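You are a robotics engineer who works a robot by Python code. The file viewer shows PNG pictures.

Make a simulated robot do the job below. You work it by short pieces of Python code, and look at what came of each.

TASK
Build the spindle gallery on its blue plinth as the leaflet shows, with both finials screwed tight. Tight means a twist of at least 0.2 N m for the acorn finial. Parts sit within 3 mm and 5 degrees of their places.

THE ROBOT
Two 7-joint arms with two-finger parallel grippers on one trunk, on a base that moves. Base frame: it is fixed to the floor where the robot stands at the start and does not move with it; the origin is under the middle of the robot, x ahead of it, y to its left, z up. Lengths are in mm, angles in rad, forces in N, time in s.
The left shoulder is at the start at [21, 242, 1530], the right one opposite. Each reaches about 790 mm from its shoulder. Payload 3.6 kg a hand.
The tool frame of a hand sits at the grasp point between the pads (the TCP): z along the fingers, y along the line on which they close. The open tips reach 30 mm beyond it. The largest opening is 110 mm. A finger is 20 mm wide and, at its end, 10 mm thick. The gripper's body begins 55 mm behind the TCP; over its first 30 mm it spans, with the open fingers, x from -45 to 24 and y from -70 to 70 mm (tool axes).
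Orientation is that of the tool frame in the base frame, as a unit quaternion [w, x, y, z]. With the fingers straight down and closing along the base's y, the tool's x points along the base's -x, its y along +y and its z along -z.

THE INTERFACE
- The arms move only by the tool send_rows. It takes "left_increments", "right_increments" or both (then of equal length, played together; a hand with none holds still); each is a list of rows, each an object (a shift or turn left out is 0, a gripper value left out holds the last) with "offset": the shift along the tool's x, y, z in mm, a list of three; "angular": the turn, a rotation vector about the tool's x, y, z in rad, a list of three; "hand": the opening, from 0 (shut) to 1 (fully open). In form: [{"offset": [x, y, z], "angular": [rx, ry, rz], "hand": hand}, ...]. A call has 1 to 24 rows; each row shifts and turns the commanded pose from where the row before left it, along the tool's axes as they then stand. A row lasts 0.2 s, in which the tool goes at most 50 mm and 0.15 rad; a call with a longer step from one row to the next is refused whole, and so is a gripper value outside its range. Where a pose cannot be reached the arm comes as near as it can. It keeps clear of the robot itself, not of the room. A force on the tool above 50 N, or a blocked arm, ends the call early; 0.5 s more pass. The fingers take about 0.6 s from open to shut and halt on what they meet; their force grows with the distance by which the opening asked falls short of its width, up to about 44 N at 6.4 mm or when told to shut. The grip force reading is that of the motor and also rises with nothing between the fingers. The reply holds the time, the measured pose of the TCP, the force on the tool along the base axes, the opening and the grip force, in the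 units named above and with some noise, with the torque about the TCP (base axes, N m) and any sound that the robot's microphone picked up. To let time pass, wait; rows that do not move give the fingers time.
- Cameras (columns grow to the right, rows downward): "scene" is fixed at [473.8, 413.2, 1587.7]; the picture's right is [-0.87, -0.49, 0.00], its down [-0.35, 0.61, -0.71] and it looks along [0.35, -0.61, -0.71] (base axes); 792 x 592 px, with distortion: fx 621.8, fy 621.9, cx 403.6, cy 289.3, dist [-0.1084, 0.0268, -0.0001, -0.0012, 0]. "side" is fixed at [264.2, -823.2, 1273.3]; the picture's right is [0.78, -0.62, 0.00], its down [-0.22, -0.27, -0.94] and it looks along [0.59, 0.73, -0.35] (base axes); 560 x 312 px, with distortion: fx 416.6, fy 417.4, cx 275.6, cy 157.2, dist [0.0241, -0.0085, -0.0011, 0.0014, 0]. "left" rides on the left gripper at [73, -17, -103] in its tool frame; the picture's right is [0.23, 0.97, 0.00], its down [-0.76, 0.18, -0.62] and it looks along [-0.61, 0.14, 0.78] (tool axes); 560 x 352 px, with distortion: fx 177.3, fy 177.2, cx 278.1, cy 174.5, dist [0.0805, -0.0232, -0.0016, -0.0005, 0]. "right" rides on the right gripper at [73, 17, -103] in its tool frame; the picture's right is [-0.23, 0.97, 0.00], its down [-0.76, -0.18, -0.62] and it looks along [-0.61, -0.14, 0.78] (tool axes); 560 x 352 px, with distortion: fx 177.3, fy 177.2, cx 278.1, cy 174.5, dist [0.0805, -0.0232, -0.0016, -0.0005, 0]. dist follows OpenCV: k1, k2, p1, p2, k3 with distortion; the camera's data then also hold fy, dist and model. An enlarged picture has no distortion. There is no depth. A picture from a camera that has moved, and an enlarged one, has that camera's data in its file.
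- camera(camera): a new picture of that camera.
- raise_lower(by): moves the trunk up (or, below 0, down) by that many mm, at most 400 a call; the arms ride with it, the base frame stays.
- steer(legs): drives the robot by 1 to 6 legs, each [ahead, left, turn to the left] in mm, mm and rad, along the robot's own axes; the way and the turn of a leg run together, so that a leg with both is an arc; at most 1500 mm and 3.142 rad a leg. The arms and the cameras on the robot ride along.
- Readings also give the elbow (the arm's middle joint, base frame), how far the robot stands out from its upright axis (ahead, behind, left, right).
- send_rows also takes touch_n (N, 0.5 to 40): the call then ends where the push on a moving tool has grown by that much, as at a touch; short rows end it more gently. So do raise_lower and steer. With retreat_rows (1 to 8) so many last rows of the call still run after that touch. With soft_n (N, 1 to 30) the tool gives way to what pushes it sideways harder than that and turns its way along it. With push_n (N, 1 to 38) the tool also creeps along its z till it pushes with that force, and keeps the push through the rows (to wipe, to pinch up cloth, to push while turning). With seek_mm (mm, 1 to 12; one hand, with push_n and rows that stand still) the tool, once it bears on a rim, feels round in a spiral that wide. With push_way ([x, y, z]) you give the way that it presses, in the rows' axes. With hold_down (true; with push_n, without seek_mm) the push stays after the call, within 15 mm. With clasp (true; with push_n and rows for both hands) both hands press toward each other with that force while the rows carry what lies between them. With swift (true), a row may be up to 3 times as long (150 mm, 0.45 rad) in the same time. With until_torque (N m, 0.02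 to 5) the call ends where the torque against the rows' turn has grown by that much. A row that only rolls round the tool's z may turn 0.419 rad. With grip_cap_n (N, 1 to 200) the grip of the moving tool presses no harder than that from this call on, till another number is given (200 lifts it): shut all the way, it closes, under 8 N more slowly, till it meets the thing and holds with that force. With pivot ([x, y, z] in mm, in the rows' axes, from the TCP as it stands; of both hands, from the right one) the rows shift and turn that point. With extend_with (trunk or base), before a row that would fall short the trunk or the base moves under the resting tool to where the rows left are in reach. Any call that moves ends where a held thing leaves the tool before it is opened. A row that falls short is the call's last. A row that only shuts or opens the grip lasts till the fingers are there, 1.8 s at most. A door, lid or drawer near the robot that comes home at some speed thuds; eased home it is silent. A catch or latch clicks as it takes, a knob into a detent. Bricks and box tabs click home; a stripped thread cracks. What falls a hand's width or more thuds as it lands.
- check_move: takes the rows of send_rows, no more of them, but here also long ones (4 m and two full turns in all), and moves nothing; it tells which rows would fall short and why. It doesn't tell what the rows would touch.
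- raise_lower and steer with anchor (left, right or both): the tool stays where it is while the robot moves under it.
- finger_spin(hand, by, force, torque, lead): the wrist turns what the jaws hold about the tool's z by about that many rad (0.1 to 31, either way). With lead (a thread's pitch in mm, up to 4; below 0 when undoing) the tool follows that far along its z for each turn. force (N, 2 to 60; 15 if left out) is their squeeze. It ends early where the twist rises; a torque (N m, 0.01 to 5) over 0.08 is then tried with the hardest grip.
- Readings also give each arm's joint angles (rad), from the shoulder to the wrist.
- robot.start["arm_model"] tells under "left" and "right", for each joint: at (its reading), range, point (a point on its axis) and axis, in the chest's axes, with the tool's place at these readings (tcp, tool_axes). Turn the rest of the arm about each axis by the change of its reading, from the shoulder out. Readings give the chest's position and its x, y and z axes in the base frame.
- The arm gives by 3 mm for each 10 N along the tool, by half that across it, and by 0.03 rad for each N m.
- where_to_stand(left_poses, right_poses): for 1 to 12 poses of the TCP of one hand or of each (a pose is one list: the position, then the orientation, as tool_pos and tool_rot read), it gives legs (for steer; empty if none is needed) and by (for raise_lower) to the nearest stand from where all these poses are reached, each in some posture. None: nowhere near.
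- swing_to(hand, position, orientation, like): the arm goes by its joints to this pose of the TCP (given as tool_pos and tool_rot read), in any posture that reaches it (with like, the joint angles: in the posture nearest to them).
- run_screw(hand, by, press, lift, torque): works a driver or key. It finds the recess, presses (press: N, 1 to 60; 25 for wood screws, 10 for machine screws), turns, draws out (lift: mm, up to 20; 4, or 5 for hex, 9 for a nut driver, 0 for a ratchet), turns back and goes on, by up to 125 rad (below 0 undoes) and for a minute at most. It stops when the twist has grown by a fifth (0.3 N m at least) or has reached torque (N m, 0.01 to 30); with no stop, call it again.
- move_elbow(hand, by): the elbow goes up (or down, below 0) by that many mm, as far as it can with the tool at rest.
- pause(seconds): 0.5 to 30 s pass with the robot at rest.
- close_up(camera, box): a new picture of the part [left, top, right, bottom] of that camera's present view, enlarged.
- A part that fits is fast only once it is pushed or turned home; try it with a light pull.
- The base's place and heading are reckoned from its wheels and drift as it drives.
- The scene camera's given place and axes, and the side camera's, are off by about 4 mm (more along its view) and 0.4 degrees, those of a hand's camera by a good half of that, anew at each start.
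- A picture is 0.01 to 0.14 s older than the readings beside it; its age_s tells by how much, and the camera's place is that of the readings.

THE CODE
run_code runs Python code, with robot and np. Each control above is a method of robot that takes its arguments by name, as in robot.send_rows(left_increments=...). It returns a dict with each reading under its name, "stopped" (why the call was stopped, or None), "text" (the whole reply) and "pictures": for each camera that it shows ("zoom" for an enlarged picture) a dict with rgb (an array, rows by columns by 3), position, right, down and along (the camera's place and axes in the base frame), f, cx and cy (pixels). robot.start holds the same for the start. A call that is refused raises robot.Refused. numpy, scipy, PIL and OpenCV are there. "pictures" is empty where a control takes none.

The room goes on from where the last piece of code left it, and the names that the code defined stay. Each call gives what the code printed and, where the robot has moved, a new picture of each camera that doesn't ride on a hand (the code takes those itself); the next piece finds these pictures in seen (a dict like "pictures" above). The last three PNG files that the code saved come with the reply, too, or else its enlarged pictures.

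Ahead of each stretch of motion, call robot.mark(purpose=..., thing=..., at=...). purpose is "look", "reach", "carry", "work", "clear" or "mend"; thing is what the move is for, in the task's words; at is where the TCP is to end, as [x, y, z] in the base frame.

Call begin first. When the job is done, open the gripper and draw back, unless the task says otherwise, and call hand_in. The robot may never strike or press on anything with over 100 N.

Request:
begin()

```text
The code runs in /workdir/runs/start0.
time_s: 0.0
left_tool_pos: [401.5, 91.4, 1057.2]
left_tool_rot: [0.0, 0.001, 1.0, 0.0]
left_force: [0.3, -0.7, -0.5]
left_torque: [-0.03, 0.0, -0.02]
left_opening: 110.1
left_grasp_force: 0.1
left_joint angles: [0.284, -0.093, -0.379, 1.403, 0.737, -2.1, 1.108]
left_elbow: [131.3, 202.9, 1238.8]
right_tool_pos: [469.4, -296.7, 1155.4]
right_tool_rot: [0.0, 0.001, 1.0, 0.0]
right_force: [-0.1, -0.6, 0.6]
right_torque: [-0.03, 0.0, 0.0]
right_opening: 109.9
right_grasp_force: 0.1
right_joint angles: [0.529, -0.117, 0.323, 1.45, 1.904, 2.473, 1.855]
right_elbow: [203.0, -216.1, 1276.9]
trunk travel left (down, up): [-643.0, 120.0]
robot x, y, heading: [0.4, -3.8, -0.001]
stands out: [524.0, 279.0, 300.0, 366.0]
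chest position: [1.5, 1.1, 1529.9]
chest axes: [[1.0, 0.0, -0.0037], [0.0, 1.0, 0.0001], [0.0037, -0.0001, 1.0]]
at 0 s; pictures: scene, side
```

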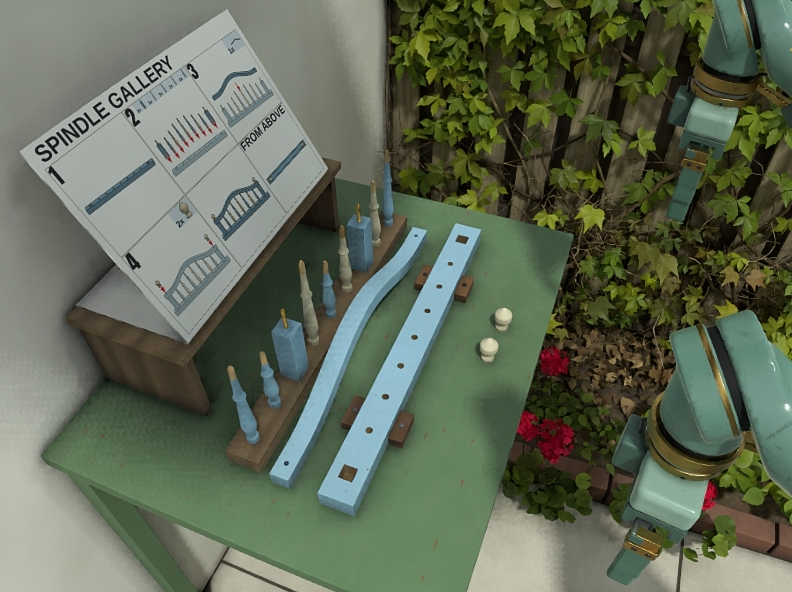

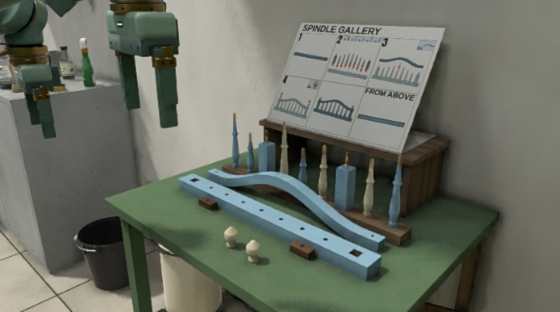

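```python
from PIL import Image
import cv2
print(robot.start.keys())
def save(p,name):
    Image.fromarray(p['rgb']).save(name)
r=robot.close_up(camera='scene',box=[0,0,350,350]); p=r['pictures']['zoom']; print(p['rgb'].shape,{k:v for k,v in p.items() if k!='rgb'}); save(p,'a.png')
r=robot.close_up(camera='side',box=[260,10,460,160]); p=r['pictures']['zoom']; print(p['rgb'].shape); save(p,'b.png')
r=robot.close_up(camera='scene',box=[110,50,240,180]); p=r['pictures']['zoom']; print(p['rgb'].shape); save(p,'c.png')
print(robot.start['arm_model'])
```

```text
dict_keys(['stopped', 'text', 'time_s', 'left_tool_pos', 'left_tool_rot', 'left_force', 'left_torque', 'left_opening', 'left_grasp_force', 'left_joint angles', 'left_elbow', 'right_tool_pos', 'right_tool_rot', 'right_force', 'right_torque', 'right_opening', 'right_grasp_force', 'right_joint angles', 'right_elbow', 'trunk travel left (down, up)', 'robot x, y, heading', 'stands out', 'chest position', 'chest axes', 'pictures', 'arm_model'])
(588, 792, 3) {'position': array([ 473.8,  413.2, 1587.7]), 'right': array([-0.8692, -0.4944,  0.    ]), 'down': array([-0.3498,  0.6149, -0.7068]), 'along': array([ 0.3495, -0.6144, -0.7074]), 'f': 982.1, 'cx': 691.9, 'cy': 487.2, 'age_s': 0.025}
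(312, 560, 3)
(588, 792, 3)
{'left': {'at': [0.28414, -0.09268, -0.37839, 1.40412, 0.73653, -2.09928, 1.10794], 'range': [[-1.15192, 2.96706], [-0.40143, 2.56563], [-2.56563, 2.56563], [0.03491, 2.51327], [-2.86234, 2.86234], [-2.86234, 2.86234], [-3.00197, 3.00197]], 'point': [[19.4, 173.8, 0.2], [19.4, 241.8, 0.2], [45.6, 233.1, -89.2], [132.4, 202.2, -289.4], [220.6, 166.5, -306.2], [400.1, 92.4, -280.5], [400.3, 92.4, -335.5]], 'axis': [[0.0, -1.0, 0.0001], [0.9598, 0.0, 0.2808], [-0.2795, 0.0926, 0.9557], [-0.3787, -0.9253, -0.0211], [-0.9165, 0.378, -0.1311], [-0.7765, -0.3869, 0.4974], [-0.0036, -0.0001, 1.0]], 'slides': [False, False, False, False, False, False, False], 'tcp': [400.8, 92.4, -470.5], 'tool_axes': [[-1.0, -0.0002, -0.0035], [-0.0002, 1.0, 0.0001], [0.0036, 0.0001, -1.0]]}, 'right': {'at': [0.52883, -0.11624, 0.32236, 1.45107, 1.90468, 2.47313, 1.85494], 'range': [[-1.15192, 2.96706], [-0.40143, 2.56563], [-2.56563, 2.56563], [0.03491, 2.51327], [-2.86234, 2.86234], [-2.86234, 2.86234], [-3.00197, 3.00197]], 'point': [[19.4, -173.6, 0.3], [19.4, -241.6, 0.3], [66.4, -230.8, -80.0], [200.3, -214.6, -254.2], [294.1, -237.7, -249.1], [468.6, -296.1, -182.2], [468.8, -296.1, -237.2]], 'axis': [[0.0, -1.0, 0.0001], [-0.8632, 0.0, -0.5049], [0.5015, 0.116, -0.8574], [-0.2179, -0.9421, -0.2549], [0.8912, -0.2985, 0.3416], [0.8331, 0.243, -0.4969], [0.0038, 0.0003, -1.0]], 'slides': [False, False, False, False, False, False, False], 'tcp': [469.3, -296.1, -372.2], 'tool_axes': [[-1.0, -0.0001, -0.0038], [-0.0001, 1.0, 0.0003], [0.0038, 0.0003, -1.0]]}}
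at 0 s; pictures: a.png, b.png, c.png
```

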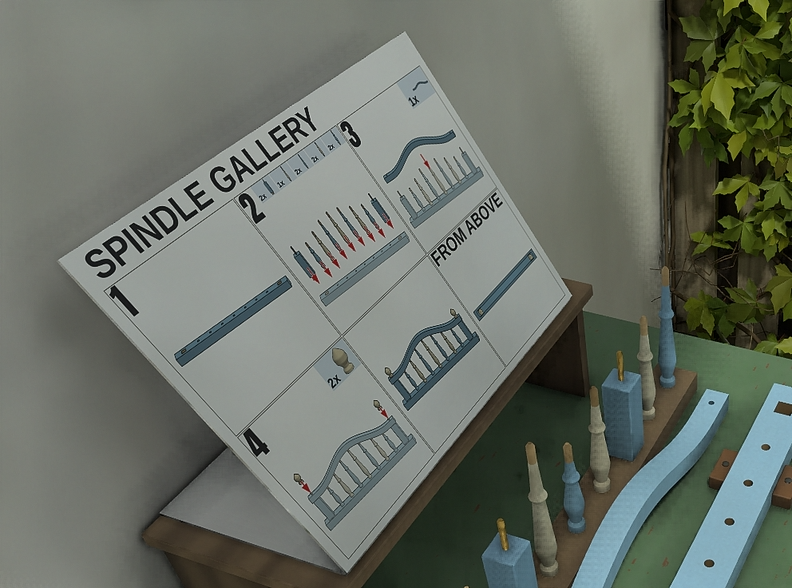

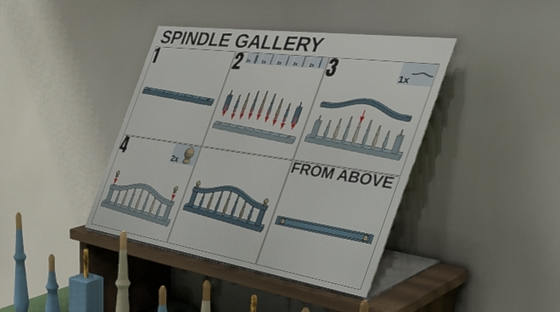

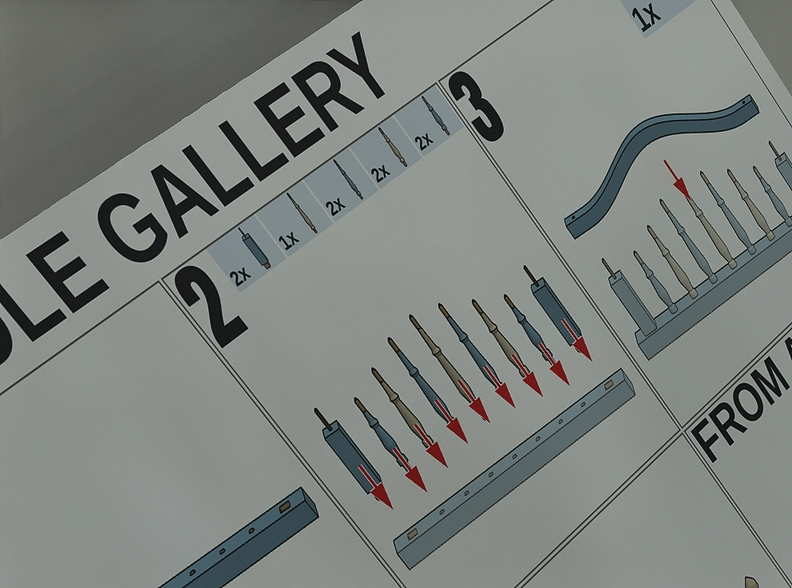

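```python
def zoom(cam,box):
    r=robot.close_up(camera=cam,box=box); return r['pictures']['zoom']
ims=[]
for box in ([330,30,385,80],[372,35,432,95],[272,72,322,122],[305,75,365,125]):
    ims.append(zoom('side',box)['rgb'])
Image.fromarray(np.vstack([np.hstack(ims[:2]),np.hstack(ims[2:])])).save('a.png')
save(zoom('scene',[140,160,280,330]),'b.png')
save(zoom('scene',[190,20,320,200]),'c.png')
```

```text
at 0 s; pictures: a.png, b.png, c.png
```

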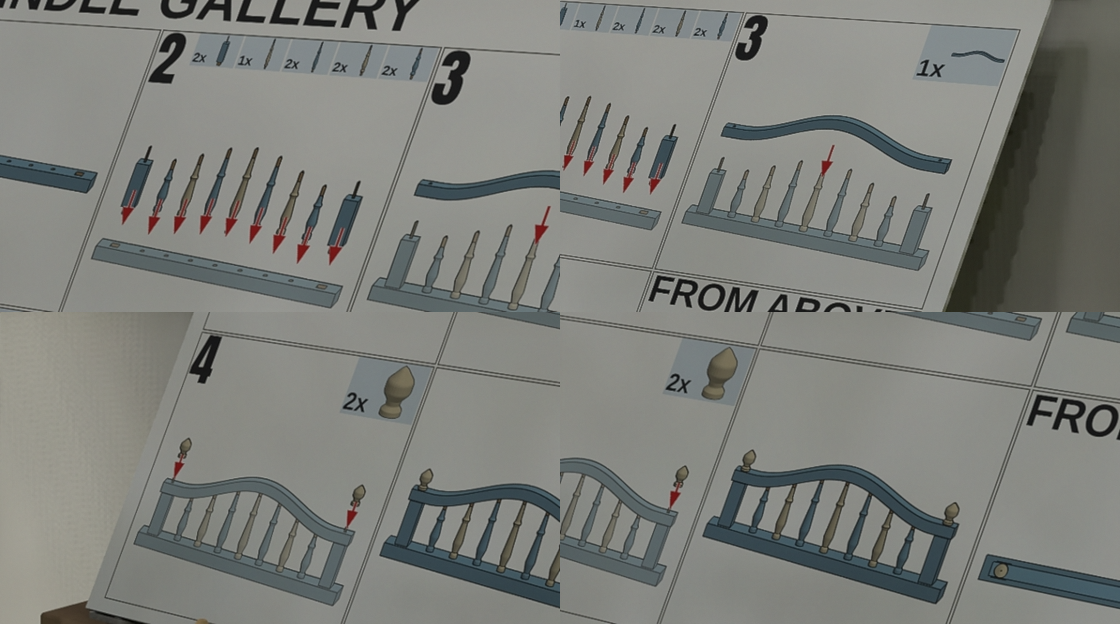

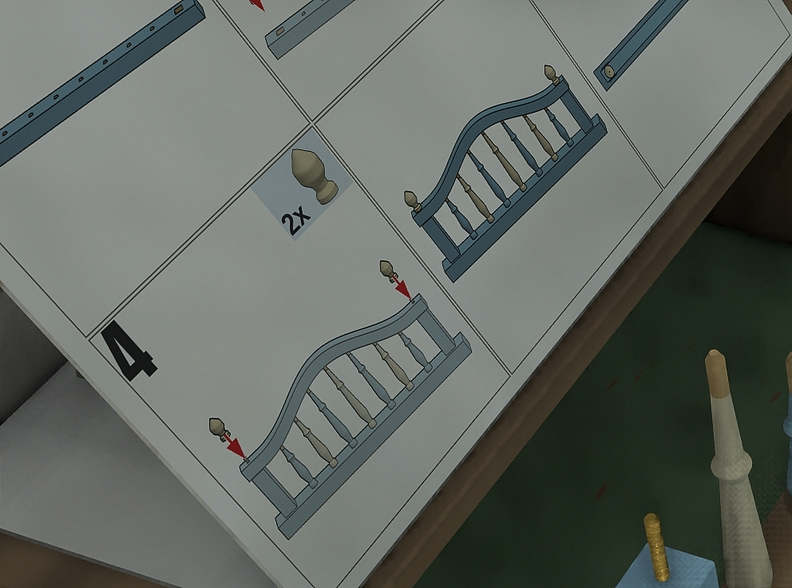

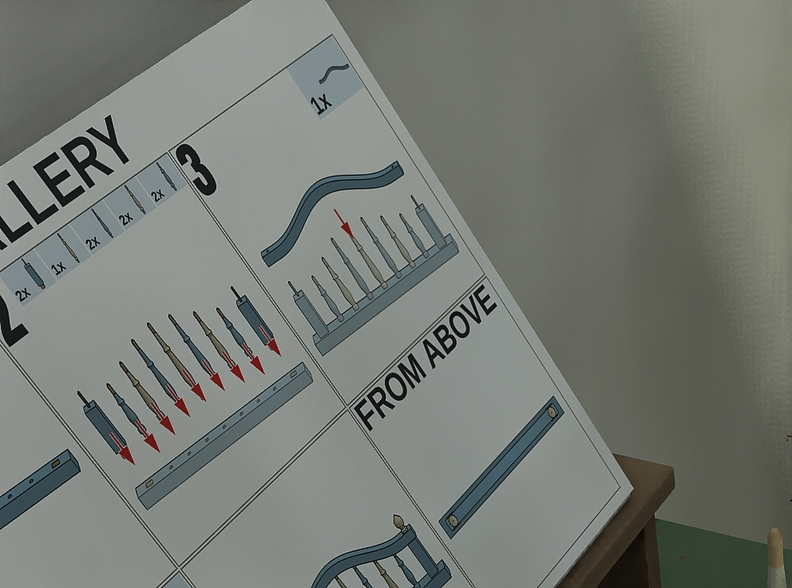

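```python
Z={}
Z['s1']=zoom('scene',[210,300,420,520]); save(Z['s1'],'a.png')
Z['s2']=zoom('scene',[290,140,520,370]); save(Z['s2'],'b.png')
Z['d1']=zoom('side',[170,105,320,230]);Z['d2']=zoom('side',[280,135,430,290])
Image.fromarray(np.vstack([Z['d1']['rgb'],Z['d2']['rgb']])).resize((1120,1248),Image.LANCZOS).save('c.png')
for k in Z: print(k,Z[k]['f'],Z[k]['cx'],Z[k]['cy'])
```

```text
s1 1618.4 632.1 -27.9
s2 1574.7 391.9 381.9
d1 1041.6 356.4 130.0
d2 841.0 120.4 44.5
at 0 s; pictures: a.png, b.png, c.png
```

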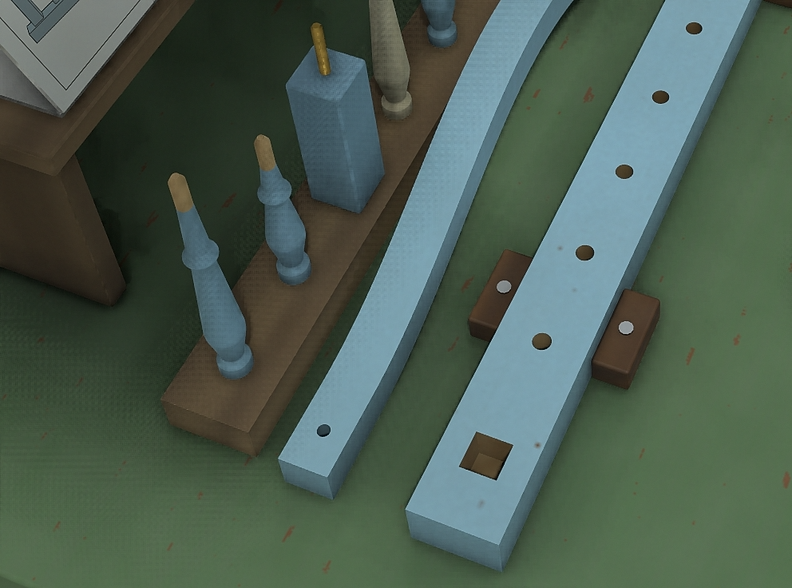

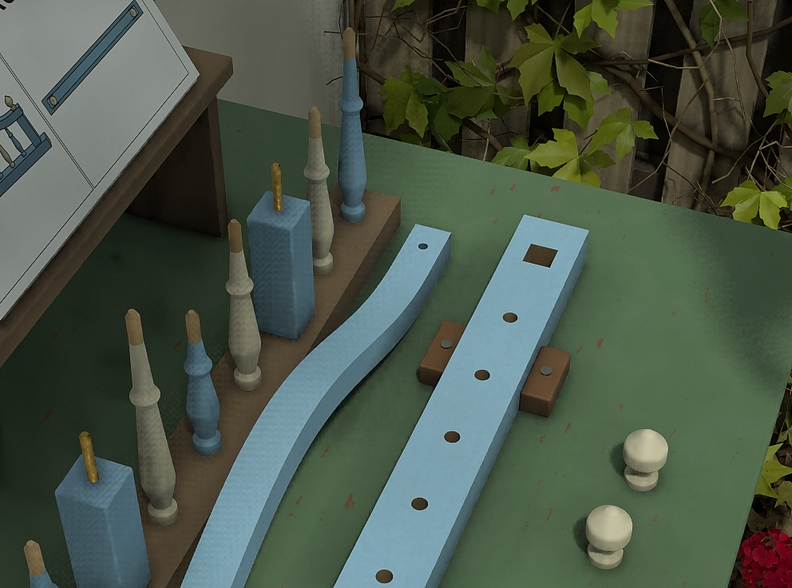

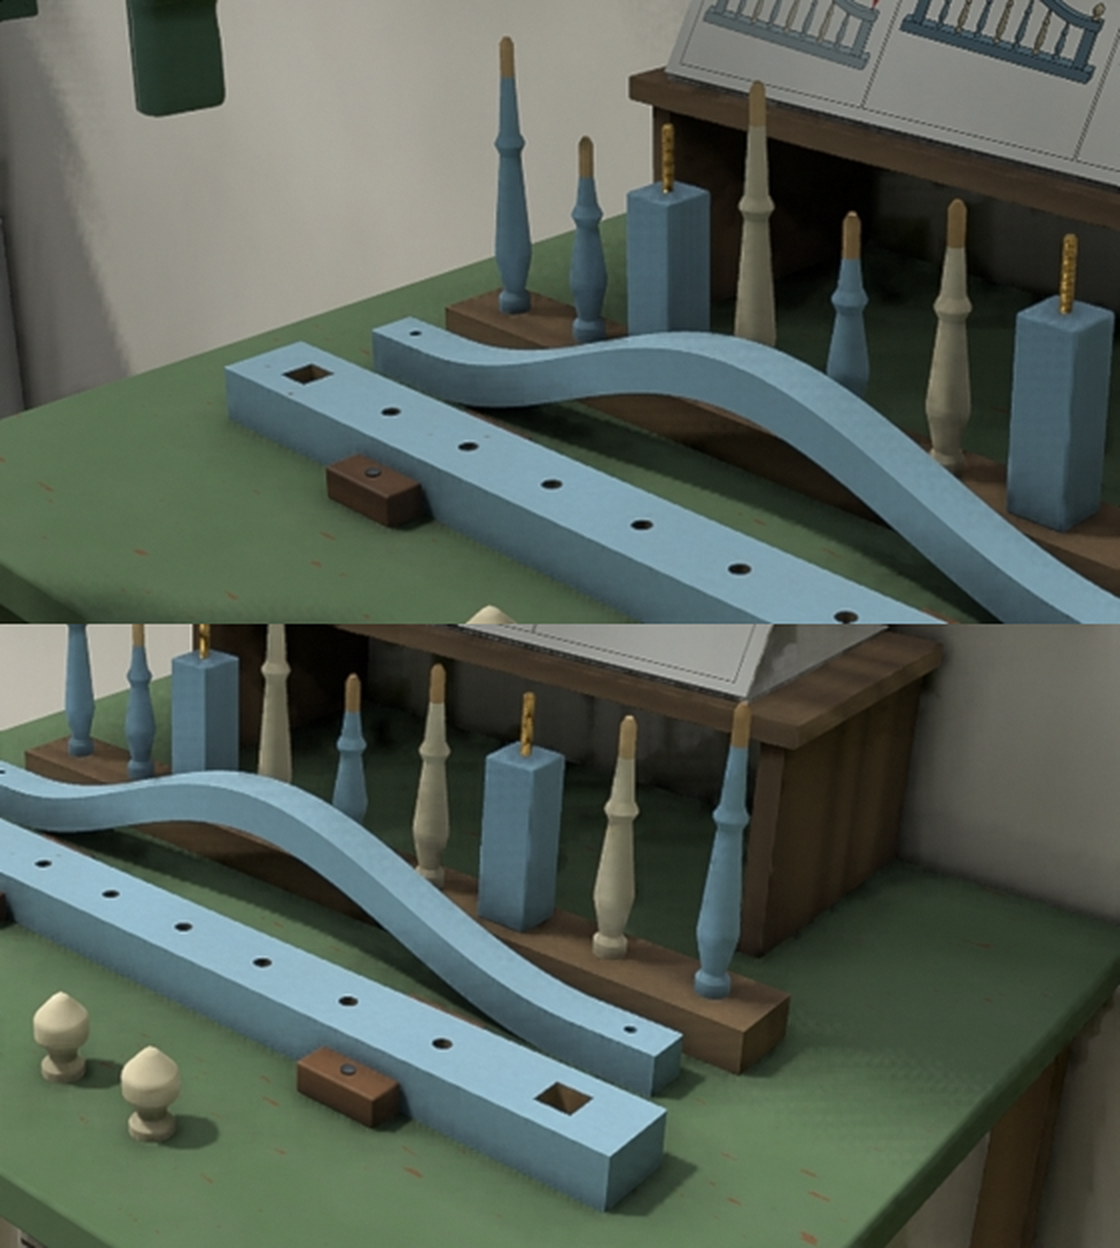

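```python
def cam(p): return {k:(np.array(v,float) if k in('position','right','down','along') else v) for k,v in p.items() if k!='rgb'}
def ray(p,u,v):
    if 'dist' in p and p['dist'] is not None:
        K=np.array([[p['f'],0,p['cx']],[0,p.get('fy',p['f']),p['cy']],[0,0,1]])
        x,y=cv2.undistortPoints(np.array([[[u,v]]],float),K,np.array(p['dist'],float))[0,0]
    else: x,y=(u-p['cx'])/p['f'],(v-p['cy'])/p['f']
    d=x*np.array(p['right'])+y*np.array(p['down'])+np.array(p['along'])
    return np.array(p['position'],float),d/np.linalg.norm(d)
def proj(p,X):
    d=np.array(X,float)-np.array(p['position']); x,y,z=d@p['right'],d@p['down'],d@p['along']
    x=x/z;y=y/z
    if 'dist' in p and p['dist'] is not None:
        k1,k2,p1,p2,k3=p['dist']; r2=x*x+y*y; s=1+k1*r2+k2*r2*r2+k3*r2**3
        x,y=x*s+2*p1*x*y+p2*(r2+2*x*x), y*s+p1*(r2+2*y*y)+2*p2*x*y
    return np.array([p['cx']+p['f']*x,p['cy']+p.get('fy',p['f'])*y]).T
def tri(rays):
    A=np.zeros((3,3));b=np.zeros(3)
    for o,d in rays:
        M=np.eye(3)-np.outer(d,d);A+=M;b+=M@o
    X=np.linalg.solve(A,b)
    return X,[float(np.linalg.norm(np.cross(X-o,d))) for o,d in rays]
def atz(r,z):
    o,d=r; return o+d*(z-o[2])/d[2]
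np.set_printoptions(precision=1,suppress=True,linewidth=150)
d1=lambda u,v: ray(Z['d1'],u/2-.25,v/2-.25); d2=lambda u,v: ray(Z['d2'],u/2-.25,(v-624)/2-.25)
s1=lambda u,v: ray(Z['s1'],u,v); s2=lambda u,v: ray(Z['s2'],u,v)
pts={'sqL':[s1(486,456),d1(308,373)],'h1':[s1(541.5,341),d1(391,411)],'h2':[s1(585,253),d1(468,446)],'h3':[s1(624,172),d1(551,484)],'h4':[s1(660,97),d1(641,524)],'h5':[s2(452,437),d2(262,962)],'h6':[s2(482,375),d2(348,1001)],'h7':[s2(510,317.5),d2(442,1043)],'sqR':[s2(540.5,256),d2(563,1098)],
't1':[s1(176,174),d1(506,37)],'t2':[s1(262,136),d1(586,137)],'tP1':[s1(317,24),d1(667,124)],'t4':[s2(132,310),d1(758,82)],'t5':[s2(192,310),d1(852,212)],'t6':[s2(234,220),d1(958,199)],'tP2':[s2(276,164),d1(1071,235)],'t8':[s2(314,107),d2(629,716)],'t9':[s2(349,28),d2(744,702)],
'railL':[s1(323.5,430),d1(415,333)],'railR':[s2(423,246),d2(630,1029)],'f1':[s2(609,508),d2(61,992)],'f2':[s2(646,432),d2(151,1046)],
'plRf':[s2(589,230),d2(609,1156)],'plRb':[s2(525,215),d2(666,1109)],'plLf':[s1(499,544),d1(226,367)],'plLb':[s1(406,509),d1(302,342)],'plLf0':[s1(503,572),d1(229,419)]}
P0={}
for k,v in pts.items():
    X,e=tri(v);P0[k]=X;print(k,X,np.round(e,1))
L0=robot.camera(camera='left')['pictures']['left'];R0=robot.camera(camera='right')['pictures']['right']
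print(cam(L0))
Image.fromarray(np.vstack([L0['rgb'],R0['rgb']])).resize((1120,1408),Image.LANCZOS).save('a.png')
```

```text
sqL [732.9 100.6 839.2] [4.2 4.2]
h1 [743.1  30.9 839.5] [4.9 4.9]
h2 [751.5 -28.6 839.7] [5.2 5.2]
h3 [760.3 -87.9 839.7] [5.7 5.7]
h4 [ 769.1 -147.2  840.3] [6.2 6.2]
h5 [ 777.7 -206.6  840.4] [6.4 6.4]
h6 [ 786.5 -266.   840.6] [6.8 6.8]
h7 [ 795.2 -325.3  841. ] [7.1 7.1]
sqR [ 805.1 -394.4  841.1] [7.4 7.4]
t1 [877.2 120.2 996.3] [5.2 5.2]
t2 [886.2  58.3 951.9] [5.4 5.4]
tP1 [894.9  -2.7 972.2] [5.9 5.9]
t4 [ 904.5  -64.1 1006.6] [6.3 6.3]
t5 [ 913.1 -125.4  953.7] [6.5 6.5]
t6 [ 922.5 -186.6  974.7] [6.7 6.7]
tP2 [ 931.5 -248.   972.6] [7.2 7.2]
t8 [ 940.4 -308.8  975.2] [7.7 7.7]
t9 [ 949.9 -370.1  998.4] [7.9 7.9]
railL [814.7 127.6 833.3] [4.9 4.9]
railR [ 887.4 -367.4  835.2] [7.9 7.9]
f1 [ 661.2 -190.2  855.4] [5.9 5.9]
f2 [ 666.7 -259.4  855.5] [6. 6.]
plRf [ 786.3 -437.6  841.6] [7.9 7.9]
plRb [ 835.3 -429.9  841.5] [7.7 7.7]
plLf [702.7 135.7 838.6] [3.8 3.8]
plLb [752.  143.2 838.2] [4.1 4.1]
plLf0 [702.1 135.7 808.5] [4.1 4.1]
{'position': array([ 327.1,   75.4, 1161.1]), 'right': array([-0.2,  1. ,  0. ]), 'down': array([0.8, 0.2, 0.6]), 'along': array([ 0.6,  0.1, -0.8]), 'f': 177.3, 'cx': 278.1, 'cy': 174.5, 'fy': 177.2, 'dist': array([ 0.1, -0. , -0. , -0. ,  0. ]), 'model': 'radial', 'age_s': 0.038}
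at 0 s; pictures: a.png
```

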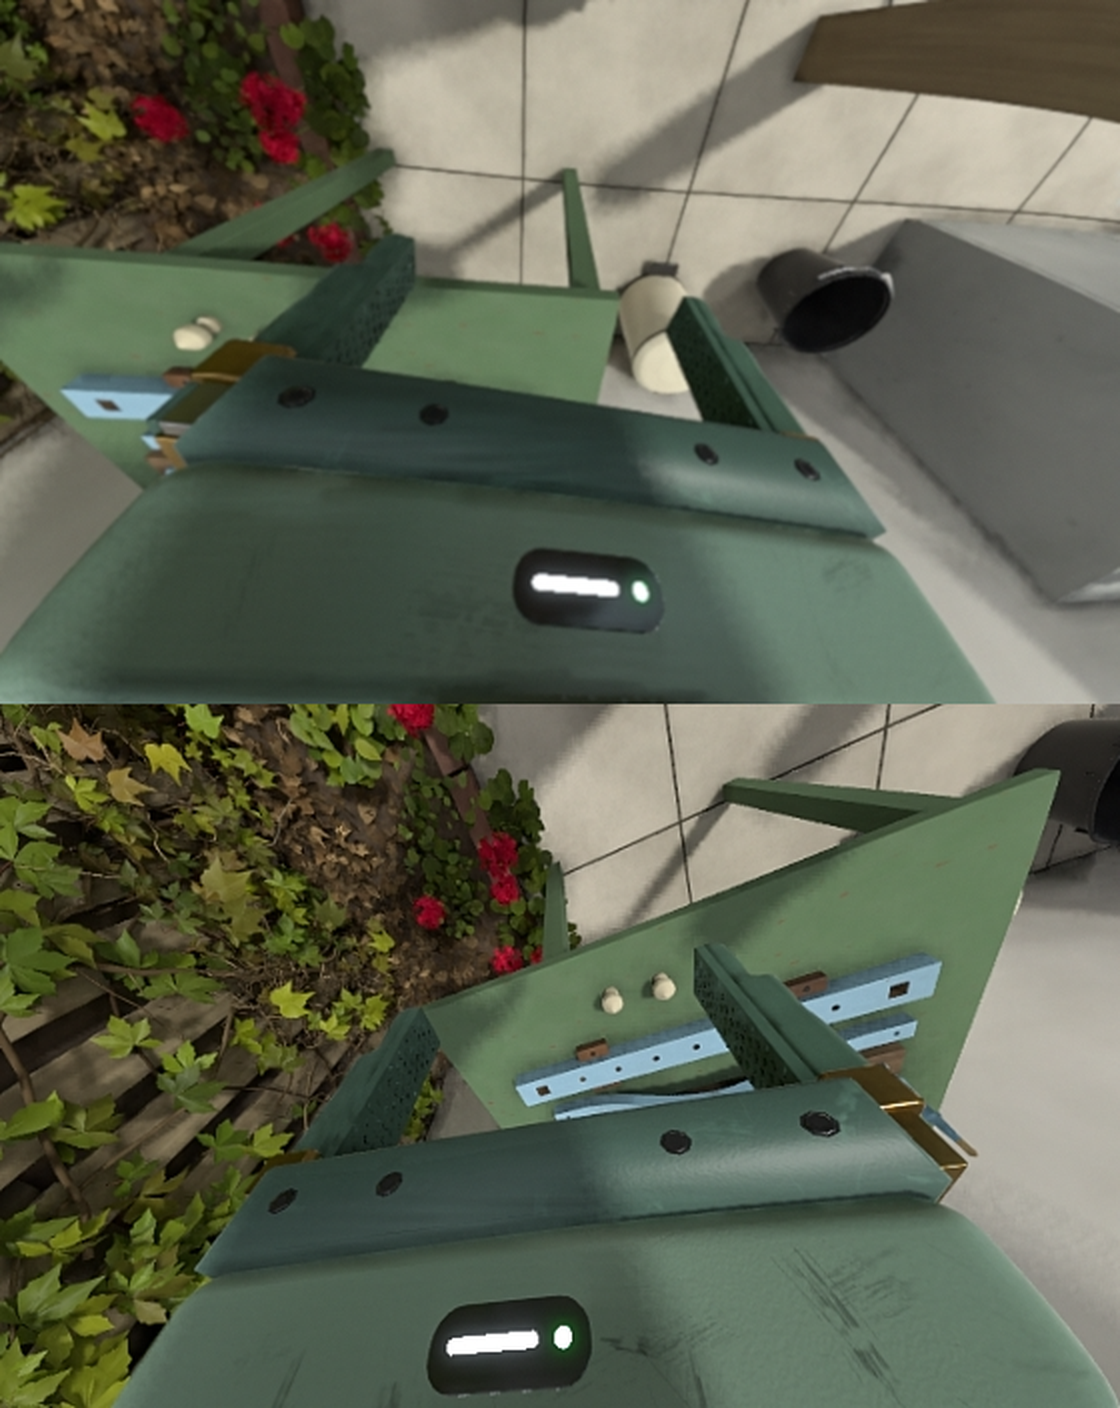

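```python
S0=robot.start['pictures']['scene'];D0=robot.start['pictures']['side']
for n,(u,v) in {'tblFR':(573,235),'tblF':(471,590),'tblBL':(44,455),'tblL':(380,591)}.items(): print(n,atz(ray(S0,u,v),810))
for n,(u,v) in {'tblFL':(106,199),'tblBR':(499,211)}.items(): print(n,atz(ray(D0,u,v),810))
for n,(u,v) in {'brick1':(600,505),'brick2':(785,556),'brick0':(515,478)}.items(): print(n,atz(ray(S0,u,v),0))
for n,a,b in [('leafTL',(21,150),(299,22)),('leafTR',(227,10),(445,27)),('leafBL',(186,343),(266,121)),('leafBR',(327,168),(399,154)),('shelfFL',(185,354),(259,121)),('shelfFR',(341,162),(412,159))]:
    print(n,tri([ray(S0,*a),ray(D0,*b)]))
for n,(u,v) in {'legFR':(385/2,160/2),'legFL':(570/2,172/2),'brick':(300/2,60/2),'bench':(797/2,80/2),'bench2':(820/2,17/2)}.items(): print(n,atz(ray(L0,u,v),0))
from scipy.spatial.transform import Rotation as Rot
def Rq(q): return Rot.from_quat([q[1],q[2],q[3],q[0]])
def qR(R): x,y,z,w=R.as_quat(); return [float(w),float(x),float(y),float(z)]
Rdown=Rq([0,0,1,0])
def Ryaw(a): return Rot.from_rotvec([0,0,a])*Rdown
yaw=np.arctan2(72.2,495);print(yaw)
pose=lambda p,a: [float(x) for x in p]+qR(Ryaw(a))
r=robot.where_to_stand(left_poses=[pose([877,120,1080],yaw),pose([905,-64,1080],yaw),pose([895,-3,940],yaw),pose([733,100,940],yaw),pose([661,-190,850],yaw)],right_poses=[pose([950,-370,1080],yaw),pose([913,-125,960],yaw),pose([805,-394,940],yaw),pose([667,-259,850],yaw),pose([851,-120,890],yaw+np.pi/2)])
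print(r['text'])
```

```text
tblFR [ 644.  -556.8  810. ]
tblF [531.6 145.7 810. ]
tblBL [1141.5  287.9  810. ]
tblL [627.2 200.9 810. ]
tblFL [524.9 189.5 810. ]
tblBR [1233.2 -458.5  810. ]
brick1 [ 380.1 -507.5    0. ]
brick2 [-108.6 -599.5    0. ]
brick0 [ 617.7 -471.     0. ]
leafTL (array([1115.8,  128.2, 1228.3]), [7.242628217625054, 7.242628217624813])
leafTR (array([1185.5, -288. , 1227.2]), [6.43749004575593, 6.437490045755686])
leafBL (array([976. , 103.5, 960.5]), [7.3394839608269775, 7.339483960826951])
leafBR (array([1035.4, -310.7,  965.5]), [10.629813193391975, 10.629813193391975])
shelfFL (array([962.9, 118.5, 960.2]), [8.377808765893924, 8.377808765893862])
shelfFR (array([1030.9, -345.7,  962.4]), [7.816087343766449, 7.816087343766612])
legFR [ 663.4 -348.6    0. ]
legFL [566.4 174.3   0. ]
brick [ 489.2 -528.7    0. ]
bench [245.2 681.8   0. ]
bench2 [134.2 658.5   0. ]
0.14483722480433164
legs: [[375.0, -75.0, 0.0]]
by: -300.0
at 0 s; pictures: scene, side
```

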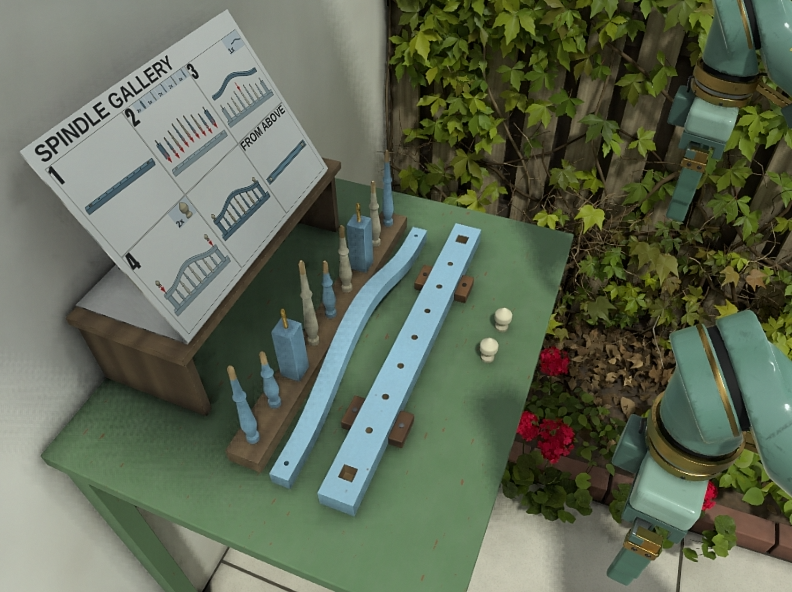

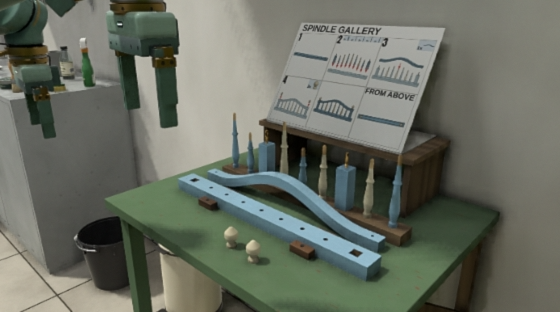

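```python
for u in (0,100,200,280,360,460,559): print(u,atz(ray(L0,u,0),0),atz(ray(L0,u,0),250),atz(ray(R0,u,0),250))
for n,(u,v) in {'pl1':(570,520),'pl2':(715,562),'brk':(640,520)}.items(): print(n,atz(ray(S0,u,v),0),atz(ray(S0,u,v),100))
AM=robot.start['arm_model']
from scipy.optimize import least_squares
def fk(h,q):
    m=AM[h];pts=np.array(m['point']);ax=np.array(m['axis']);R=np.eye(3);t=np.zeros(3);out=[]
    for i in range(7):
        out.append(R@pts[i]+t)
        Ri=Rot.from_rotvec(ax[i]/np.linalg.norm(ax[i])*(q[i]-m['at'][i])).as_matrix()
        t=t+R@(pts[i]-Ri@pts[i]);R=R@Ri
    return R@np.array(m['tcp'])+t,R@np.array(m['tool_axes']).T,np.array(out)
def ik(h,p,Rm,q0):
    rg=np.array(AM[h]['range'])
    def f(q):
        P,R,_=fk(h,q)
        return np.r_[P-p,300*Rot.from_matrix(R@Rm.T).as_rotvec(),0.5*(q-q0)]
    s=least_squares(f,np.clip(q0,rg[:,0]+.01,rg[:,1]-.01),bounds=(rg[:,0],rg[:,1]))
    return s.x,np.linalg.norm(s.fun[:6])
def test(bx,by,hd,cz,items):
    Rb=Rot.from_rotvec([0,0,hd])
    for h,n,p,a in items:
        pc=Rb.inv().apply(np.array(p)-[bx,by,cz]);q,e=ik(h,pc,(Rb.inv()*Ryaw(a)).as_matrix(),np.array(AM[h]['at']))
        print(h,n,np.round(q,2).tolist(),round(e,1),'elbow',Rb.apply(fk(h,q)[2][3])+[bx,by,cz])
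items=[('left','t1',[877,120,1000],yaw),('left','t1u',[850,120,1150],yaw),('left','t4',[905,-64,1010],yaw),('left','P1',[895,-3,940],yaw),('left','sqL',[733,100,940],yaw),('left','f1',[661,-190,855],yaw),
('right','t9',[950,-370,1000],yaw),('right','t9u',[920,-370,1150],yaw),('right','t5',[913,-125,950],yaw),('right','P2',[931,-248,940],yaw),('right','sqR',[805,-394,940],yaw),('right','f2',[667,-259,855],yaw),('right','rail',[851,-120,890],yaw+np.pi/2),('right','rail-',[851,-120,890],yaw-np.pi/2),('left','rail',[851,-120,890],yaw-np.pi/2)]
test(370,-110,0.0,1300,items)
```

```text
0 [  512.8 -1207.2     0. ] [ 472.8 -931.   250. ] [   49.9 -1347.9   250. ]
100 [ 430.6 -723.     0. ] [ 408.3 -551.1  250. ] [ 171.6 -940.   250. ]
200 [ 321.9 -288.     0. ] [ 323.  -209.8  250. ] [ 253.9 -560.   250. ]
280 [236.   64.6   0. ] [255.6  66.9 250. ] [ 322.5 -252.6  250. ]
360 [157.  419.2   0. ] [193.6 345.2 250. ] [397.1  53.7 250. ]
460 [ 61.  859.4   0. ] [118.3 690.6 250. ] [491.3 433.3 250. ]
559 [ -88.9 1337.5    0. ] [   0.7 1065.8  250. ] [558.3 863.2 250. ]
pl1 [ 438.4 -427.1    0. ] [ 440.7 -374.1  100. ]
pl2 [  59.7 -496.     0. ] [  85.8 -438.7  100. ]
brk [ 269.5 -517.2    0. ] [ 282.3 -458.6  100. ]
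left t1 [0.71, -0.22, 0.25, 1.38, 0.83, -2.75, 1.12] 0.0 elbow [ 610.9   71.6 1086.8]
left t1u [1.13, -0.4, 0.67, 1.32, 0.37, -2.86, 0.89] 61.3 elbow [ 665.    26.5 1194.7]
left t4 [0.9, -0.33, -0.14, 0.95, 0.82, -2.41, 1.38] 0.0 elbow [ 637.    27.  1139.2]
left P1 [0.74, -0.17, -0.2, 1.04, 0.82, -2.25, 1.22] 0.0 elbow [ 617.9   72.7 1094. ]
left sqL [0.21, -0.4, 0.21, 1.95, 0.73, -2.78, 1.0] 0.0 elbow [ 477.7   15.5 1022.9]
left f1 [0.09, -0.4, -0.65, 1.43, 0.5, -2.17, 1.57] 0.0 elbow [ 438.3   -6.3 1023.2]
right t9 [1.0, -0.1, 0.33, 0.84, 2.0, 2.24, 2.01] 0.0 elbow [ 665.7 -328.8 1154.1]
right t9u [1.27, -0.39, 0.82, 1.17, 0.99, 2.68, 1.32] 0.0 elbow [ 678.6 -251.9 1232.2]
right t5 [0.98, -0.4, -0.02, 0.56, 2.32, 1.93, 2.72] 0.0 elbow [ 644.  -229.  1164.7]
right P2 [0.9, -0.31, 0.31, 0.78, 2.04, 2.01, 2.34] 0.0 elbow [ 642.  -264.  1136.8]
right sqR [0.42, -0.11, 0.25, 1.65, 1.73, 2.74, 1.52] 0.0 elbow [ 543.2 -323.3 1028.7]
right f2 [-0.13, -0.37, -0.03, 1.94, 1.96, 2.25, 2.08] 0.0 elbow [ 380.6 -238.3 1008.2]
right rail [0.63, -0.4, -0.15, 0.94, 2.25, 2.02, 1.11] 0.0 elbow [ 581.5 -225.6 1087.1]
right rail- [0.5, -0.4, 0.07, 1.46, 1.5, 2.86, 3.0] 151.5 elbow [ 552.  -231.7 1060.7]
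left rail [0.75, -0.24, -0.62, 0.86, 0.9, -1.96, -0.17] 0.0 elbow [ 611.5   41.6 1098.4]
at 0 s; pictures: none, as the robot has not moved
```

```python
import time
def mosaic(camn,box,bw,bh,F):
    tiles=[]
    xs=np.linspace(box[0],box[2]-bw,int(np.ceil((box[2]-box[0]-bw)/(bw*.9)))+1)
    ys=np.linspace(box[1],box[3]-bh,int(np.ceil((box[3]-box[1]-bh)/(bh*.9)))+1)
    for y in ys:
        for x in xs: tiles.append(zoom(camn,[int(x),int(y),int(x)+bw,int(y)+bh]))
    x0=min(-t['cx']/t['f'] for t in tiles);x1=max((t['rgb'].shape[1]-t['cx'])/t['f'] for t in tiles)
    y0=min(-t['cy']/t['f'] for t in tiles);y1=max((t['rgb'].shape[0]-t['cy'])/t['f'] for t in tiles)
    W,H=int((x1-x0)*F),int((y1-y0)*F);cx,cy=-x0*F,-y0*F
    acc=np.zeros((H,W,3),np.float32);wt=np.zeros((H,W),np.float32)
    for t in tiles:
        s=F/t['f'];M=np.array([[s,0,cx-s*t['cx']],[0,s,cy-s*t['cy']]])
        h,w=t['rgb'].shape[:2];ww=np.minimum(np.minimum.outer(np.minimum(np.arange(h),np.arange(h)[::-1]),np.minimum(np.arange(w),np.arange(w)[::-1])),30).astype(np.float32)
        w2=cv2.warpAffine(ww,M,(W,H));acc+=cv2.warpAffine(t['rgb'].astype(np.float32),M,(W,H),flags=cv2.INTER_CUBIC,borderMode=cv2.BORDER_REPLICATE)*w2[...,None];wt+=w2
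    p=cam(tiles[0]);p.update(f=F,cx=cx,cy=cy,rgb=np.clip(acc/np.maximum(wt,1e-6)[...,None],0,255).astype(np.uint8))
    for k in('position','right','down','along'): p[k]=np.mean([t[k] for t in tiles],0)
    return p
t=time.time()
MS=mosaic('scene',[215,140,530,525],130,97,3700.);MD=mosaic('side',[170,105,420,290],93,52,2500.)
print(time.time()-t,MS['rgb'].shape,MD['rgb'].shape)
save(MD,'a.png');
Image.fromarray(MS['rgb'][:1400,400:]).save('b.png');Image.fromarray(MS['rgb'][950:,:1400]).save('c.png')
```

```text
19.688703060150146 (2339, 1938, 3) (1106, 1499, 3)
at 0 s; pictures: a.png, b.png, c.png
```

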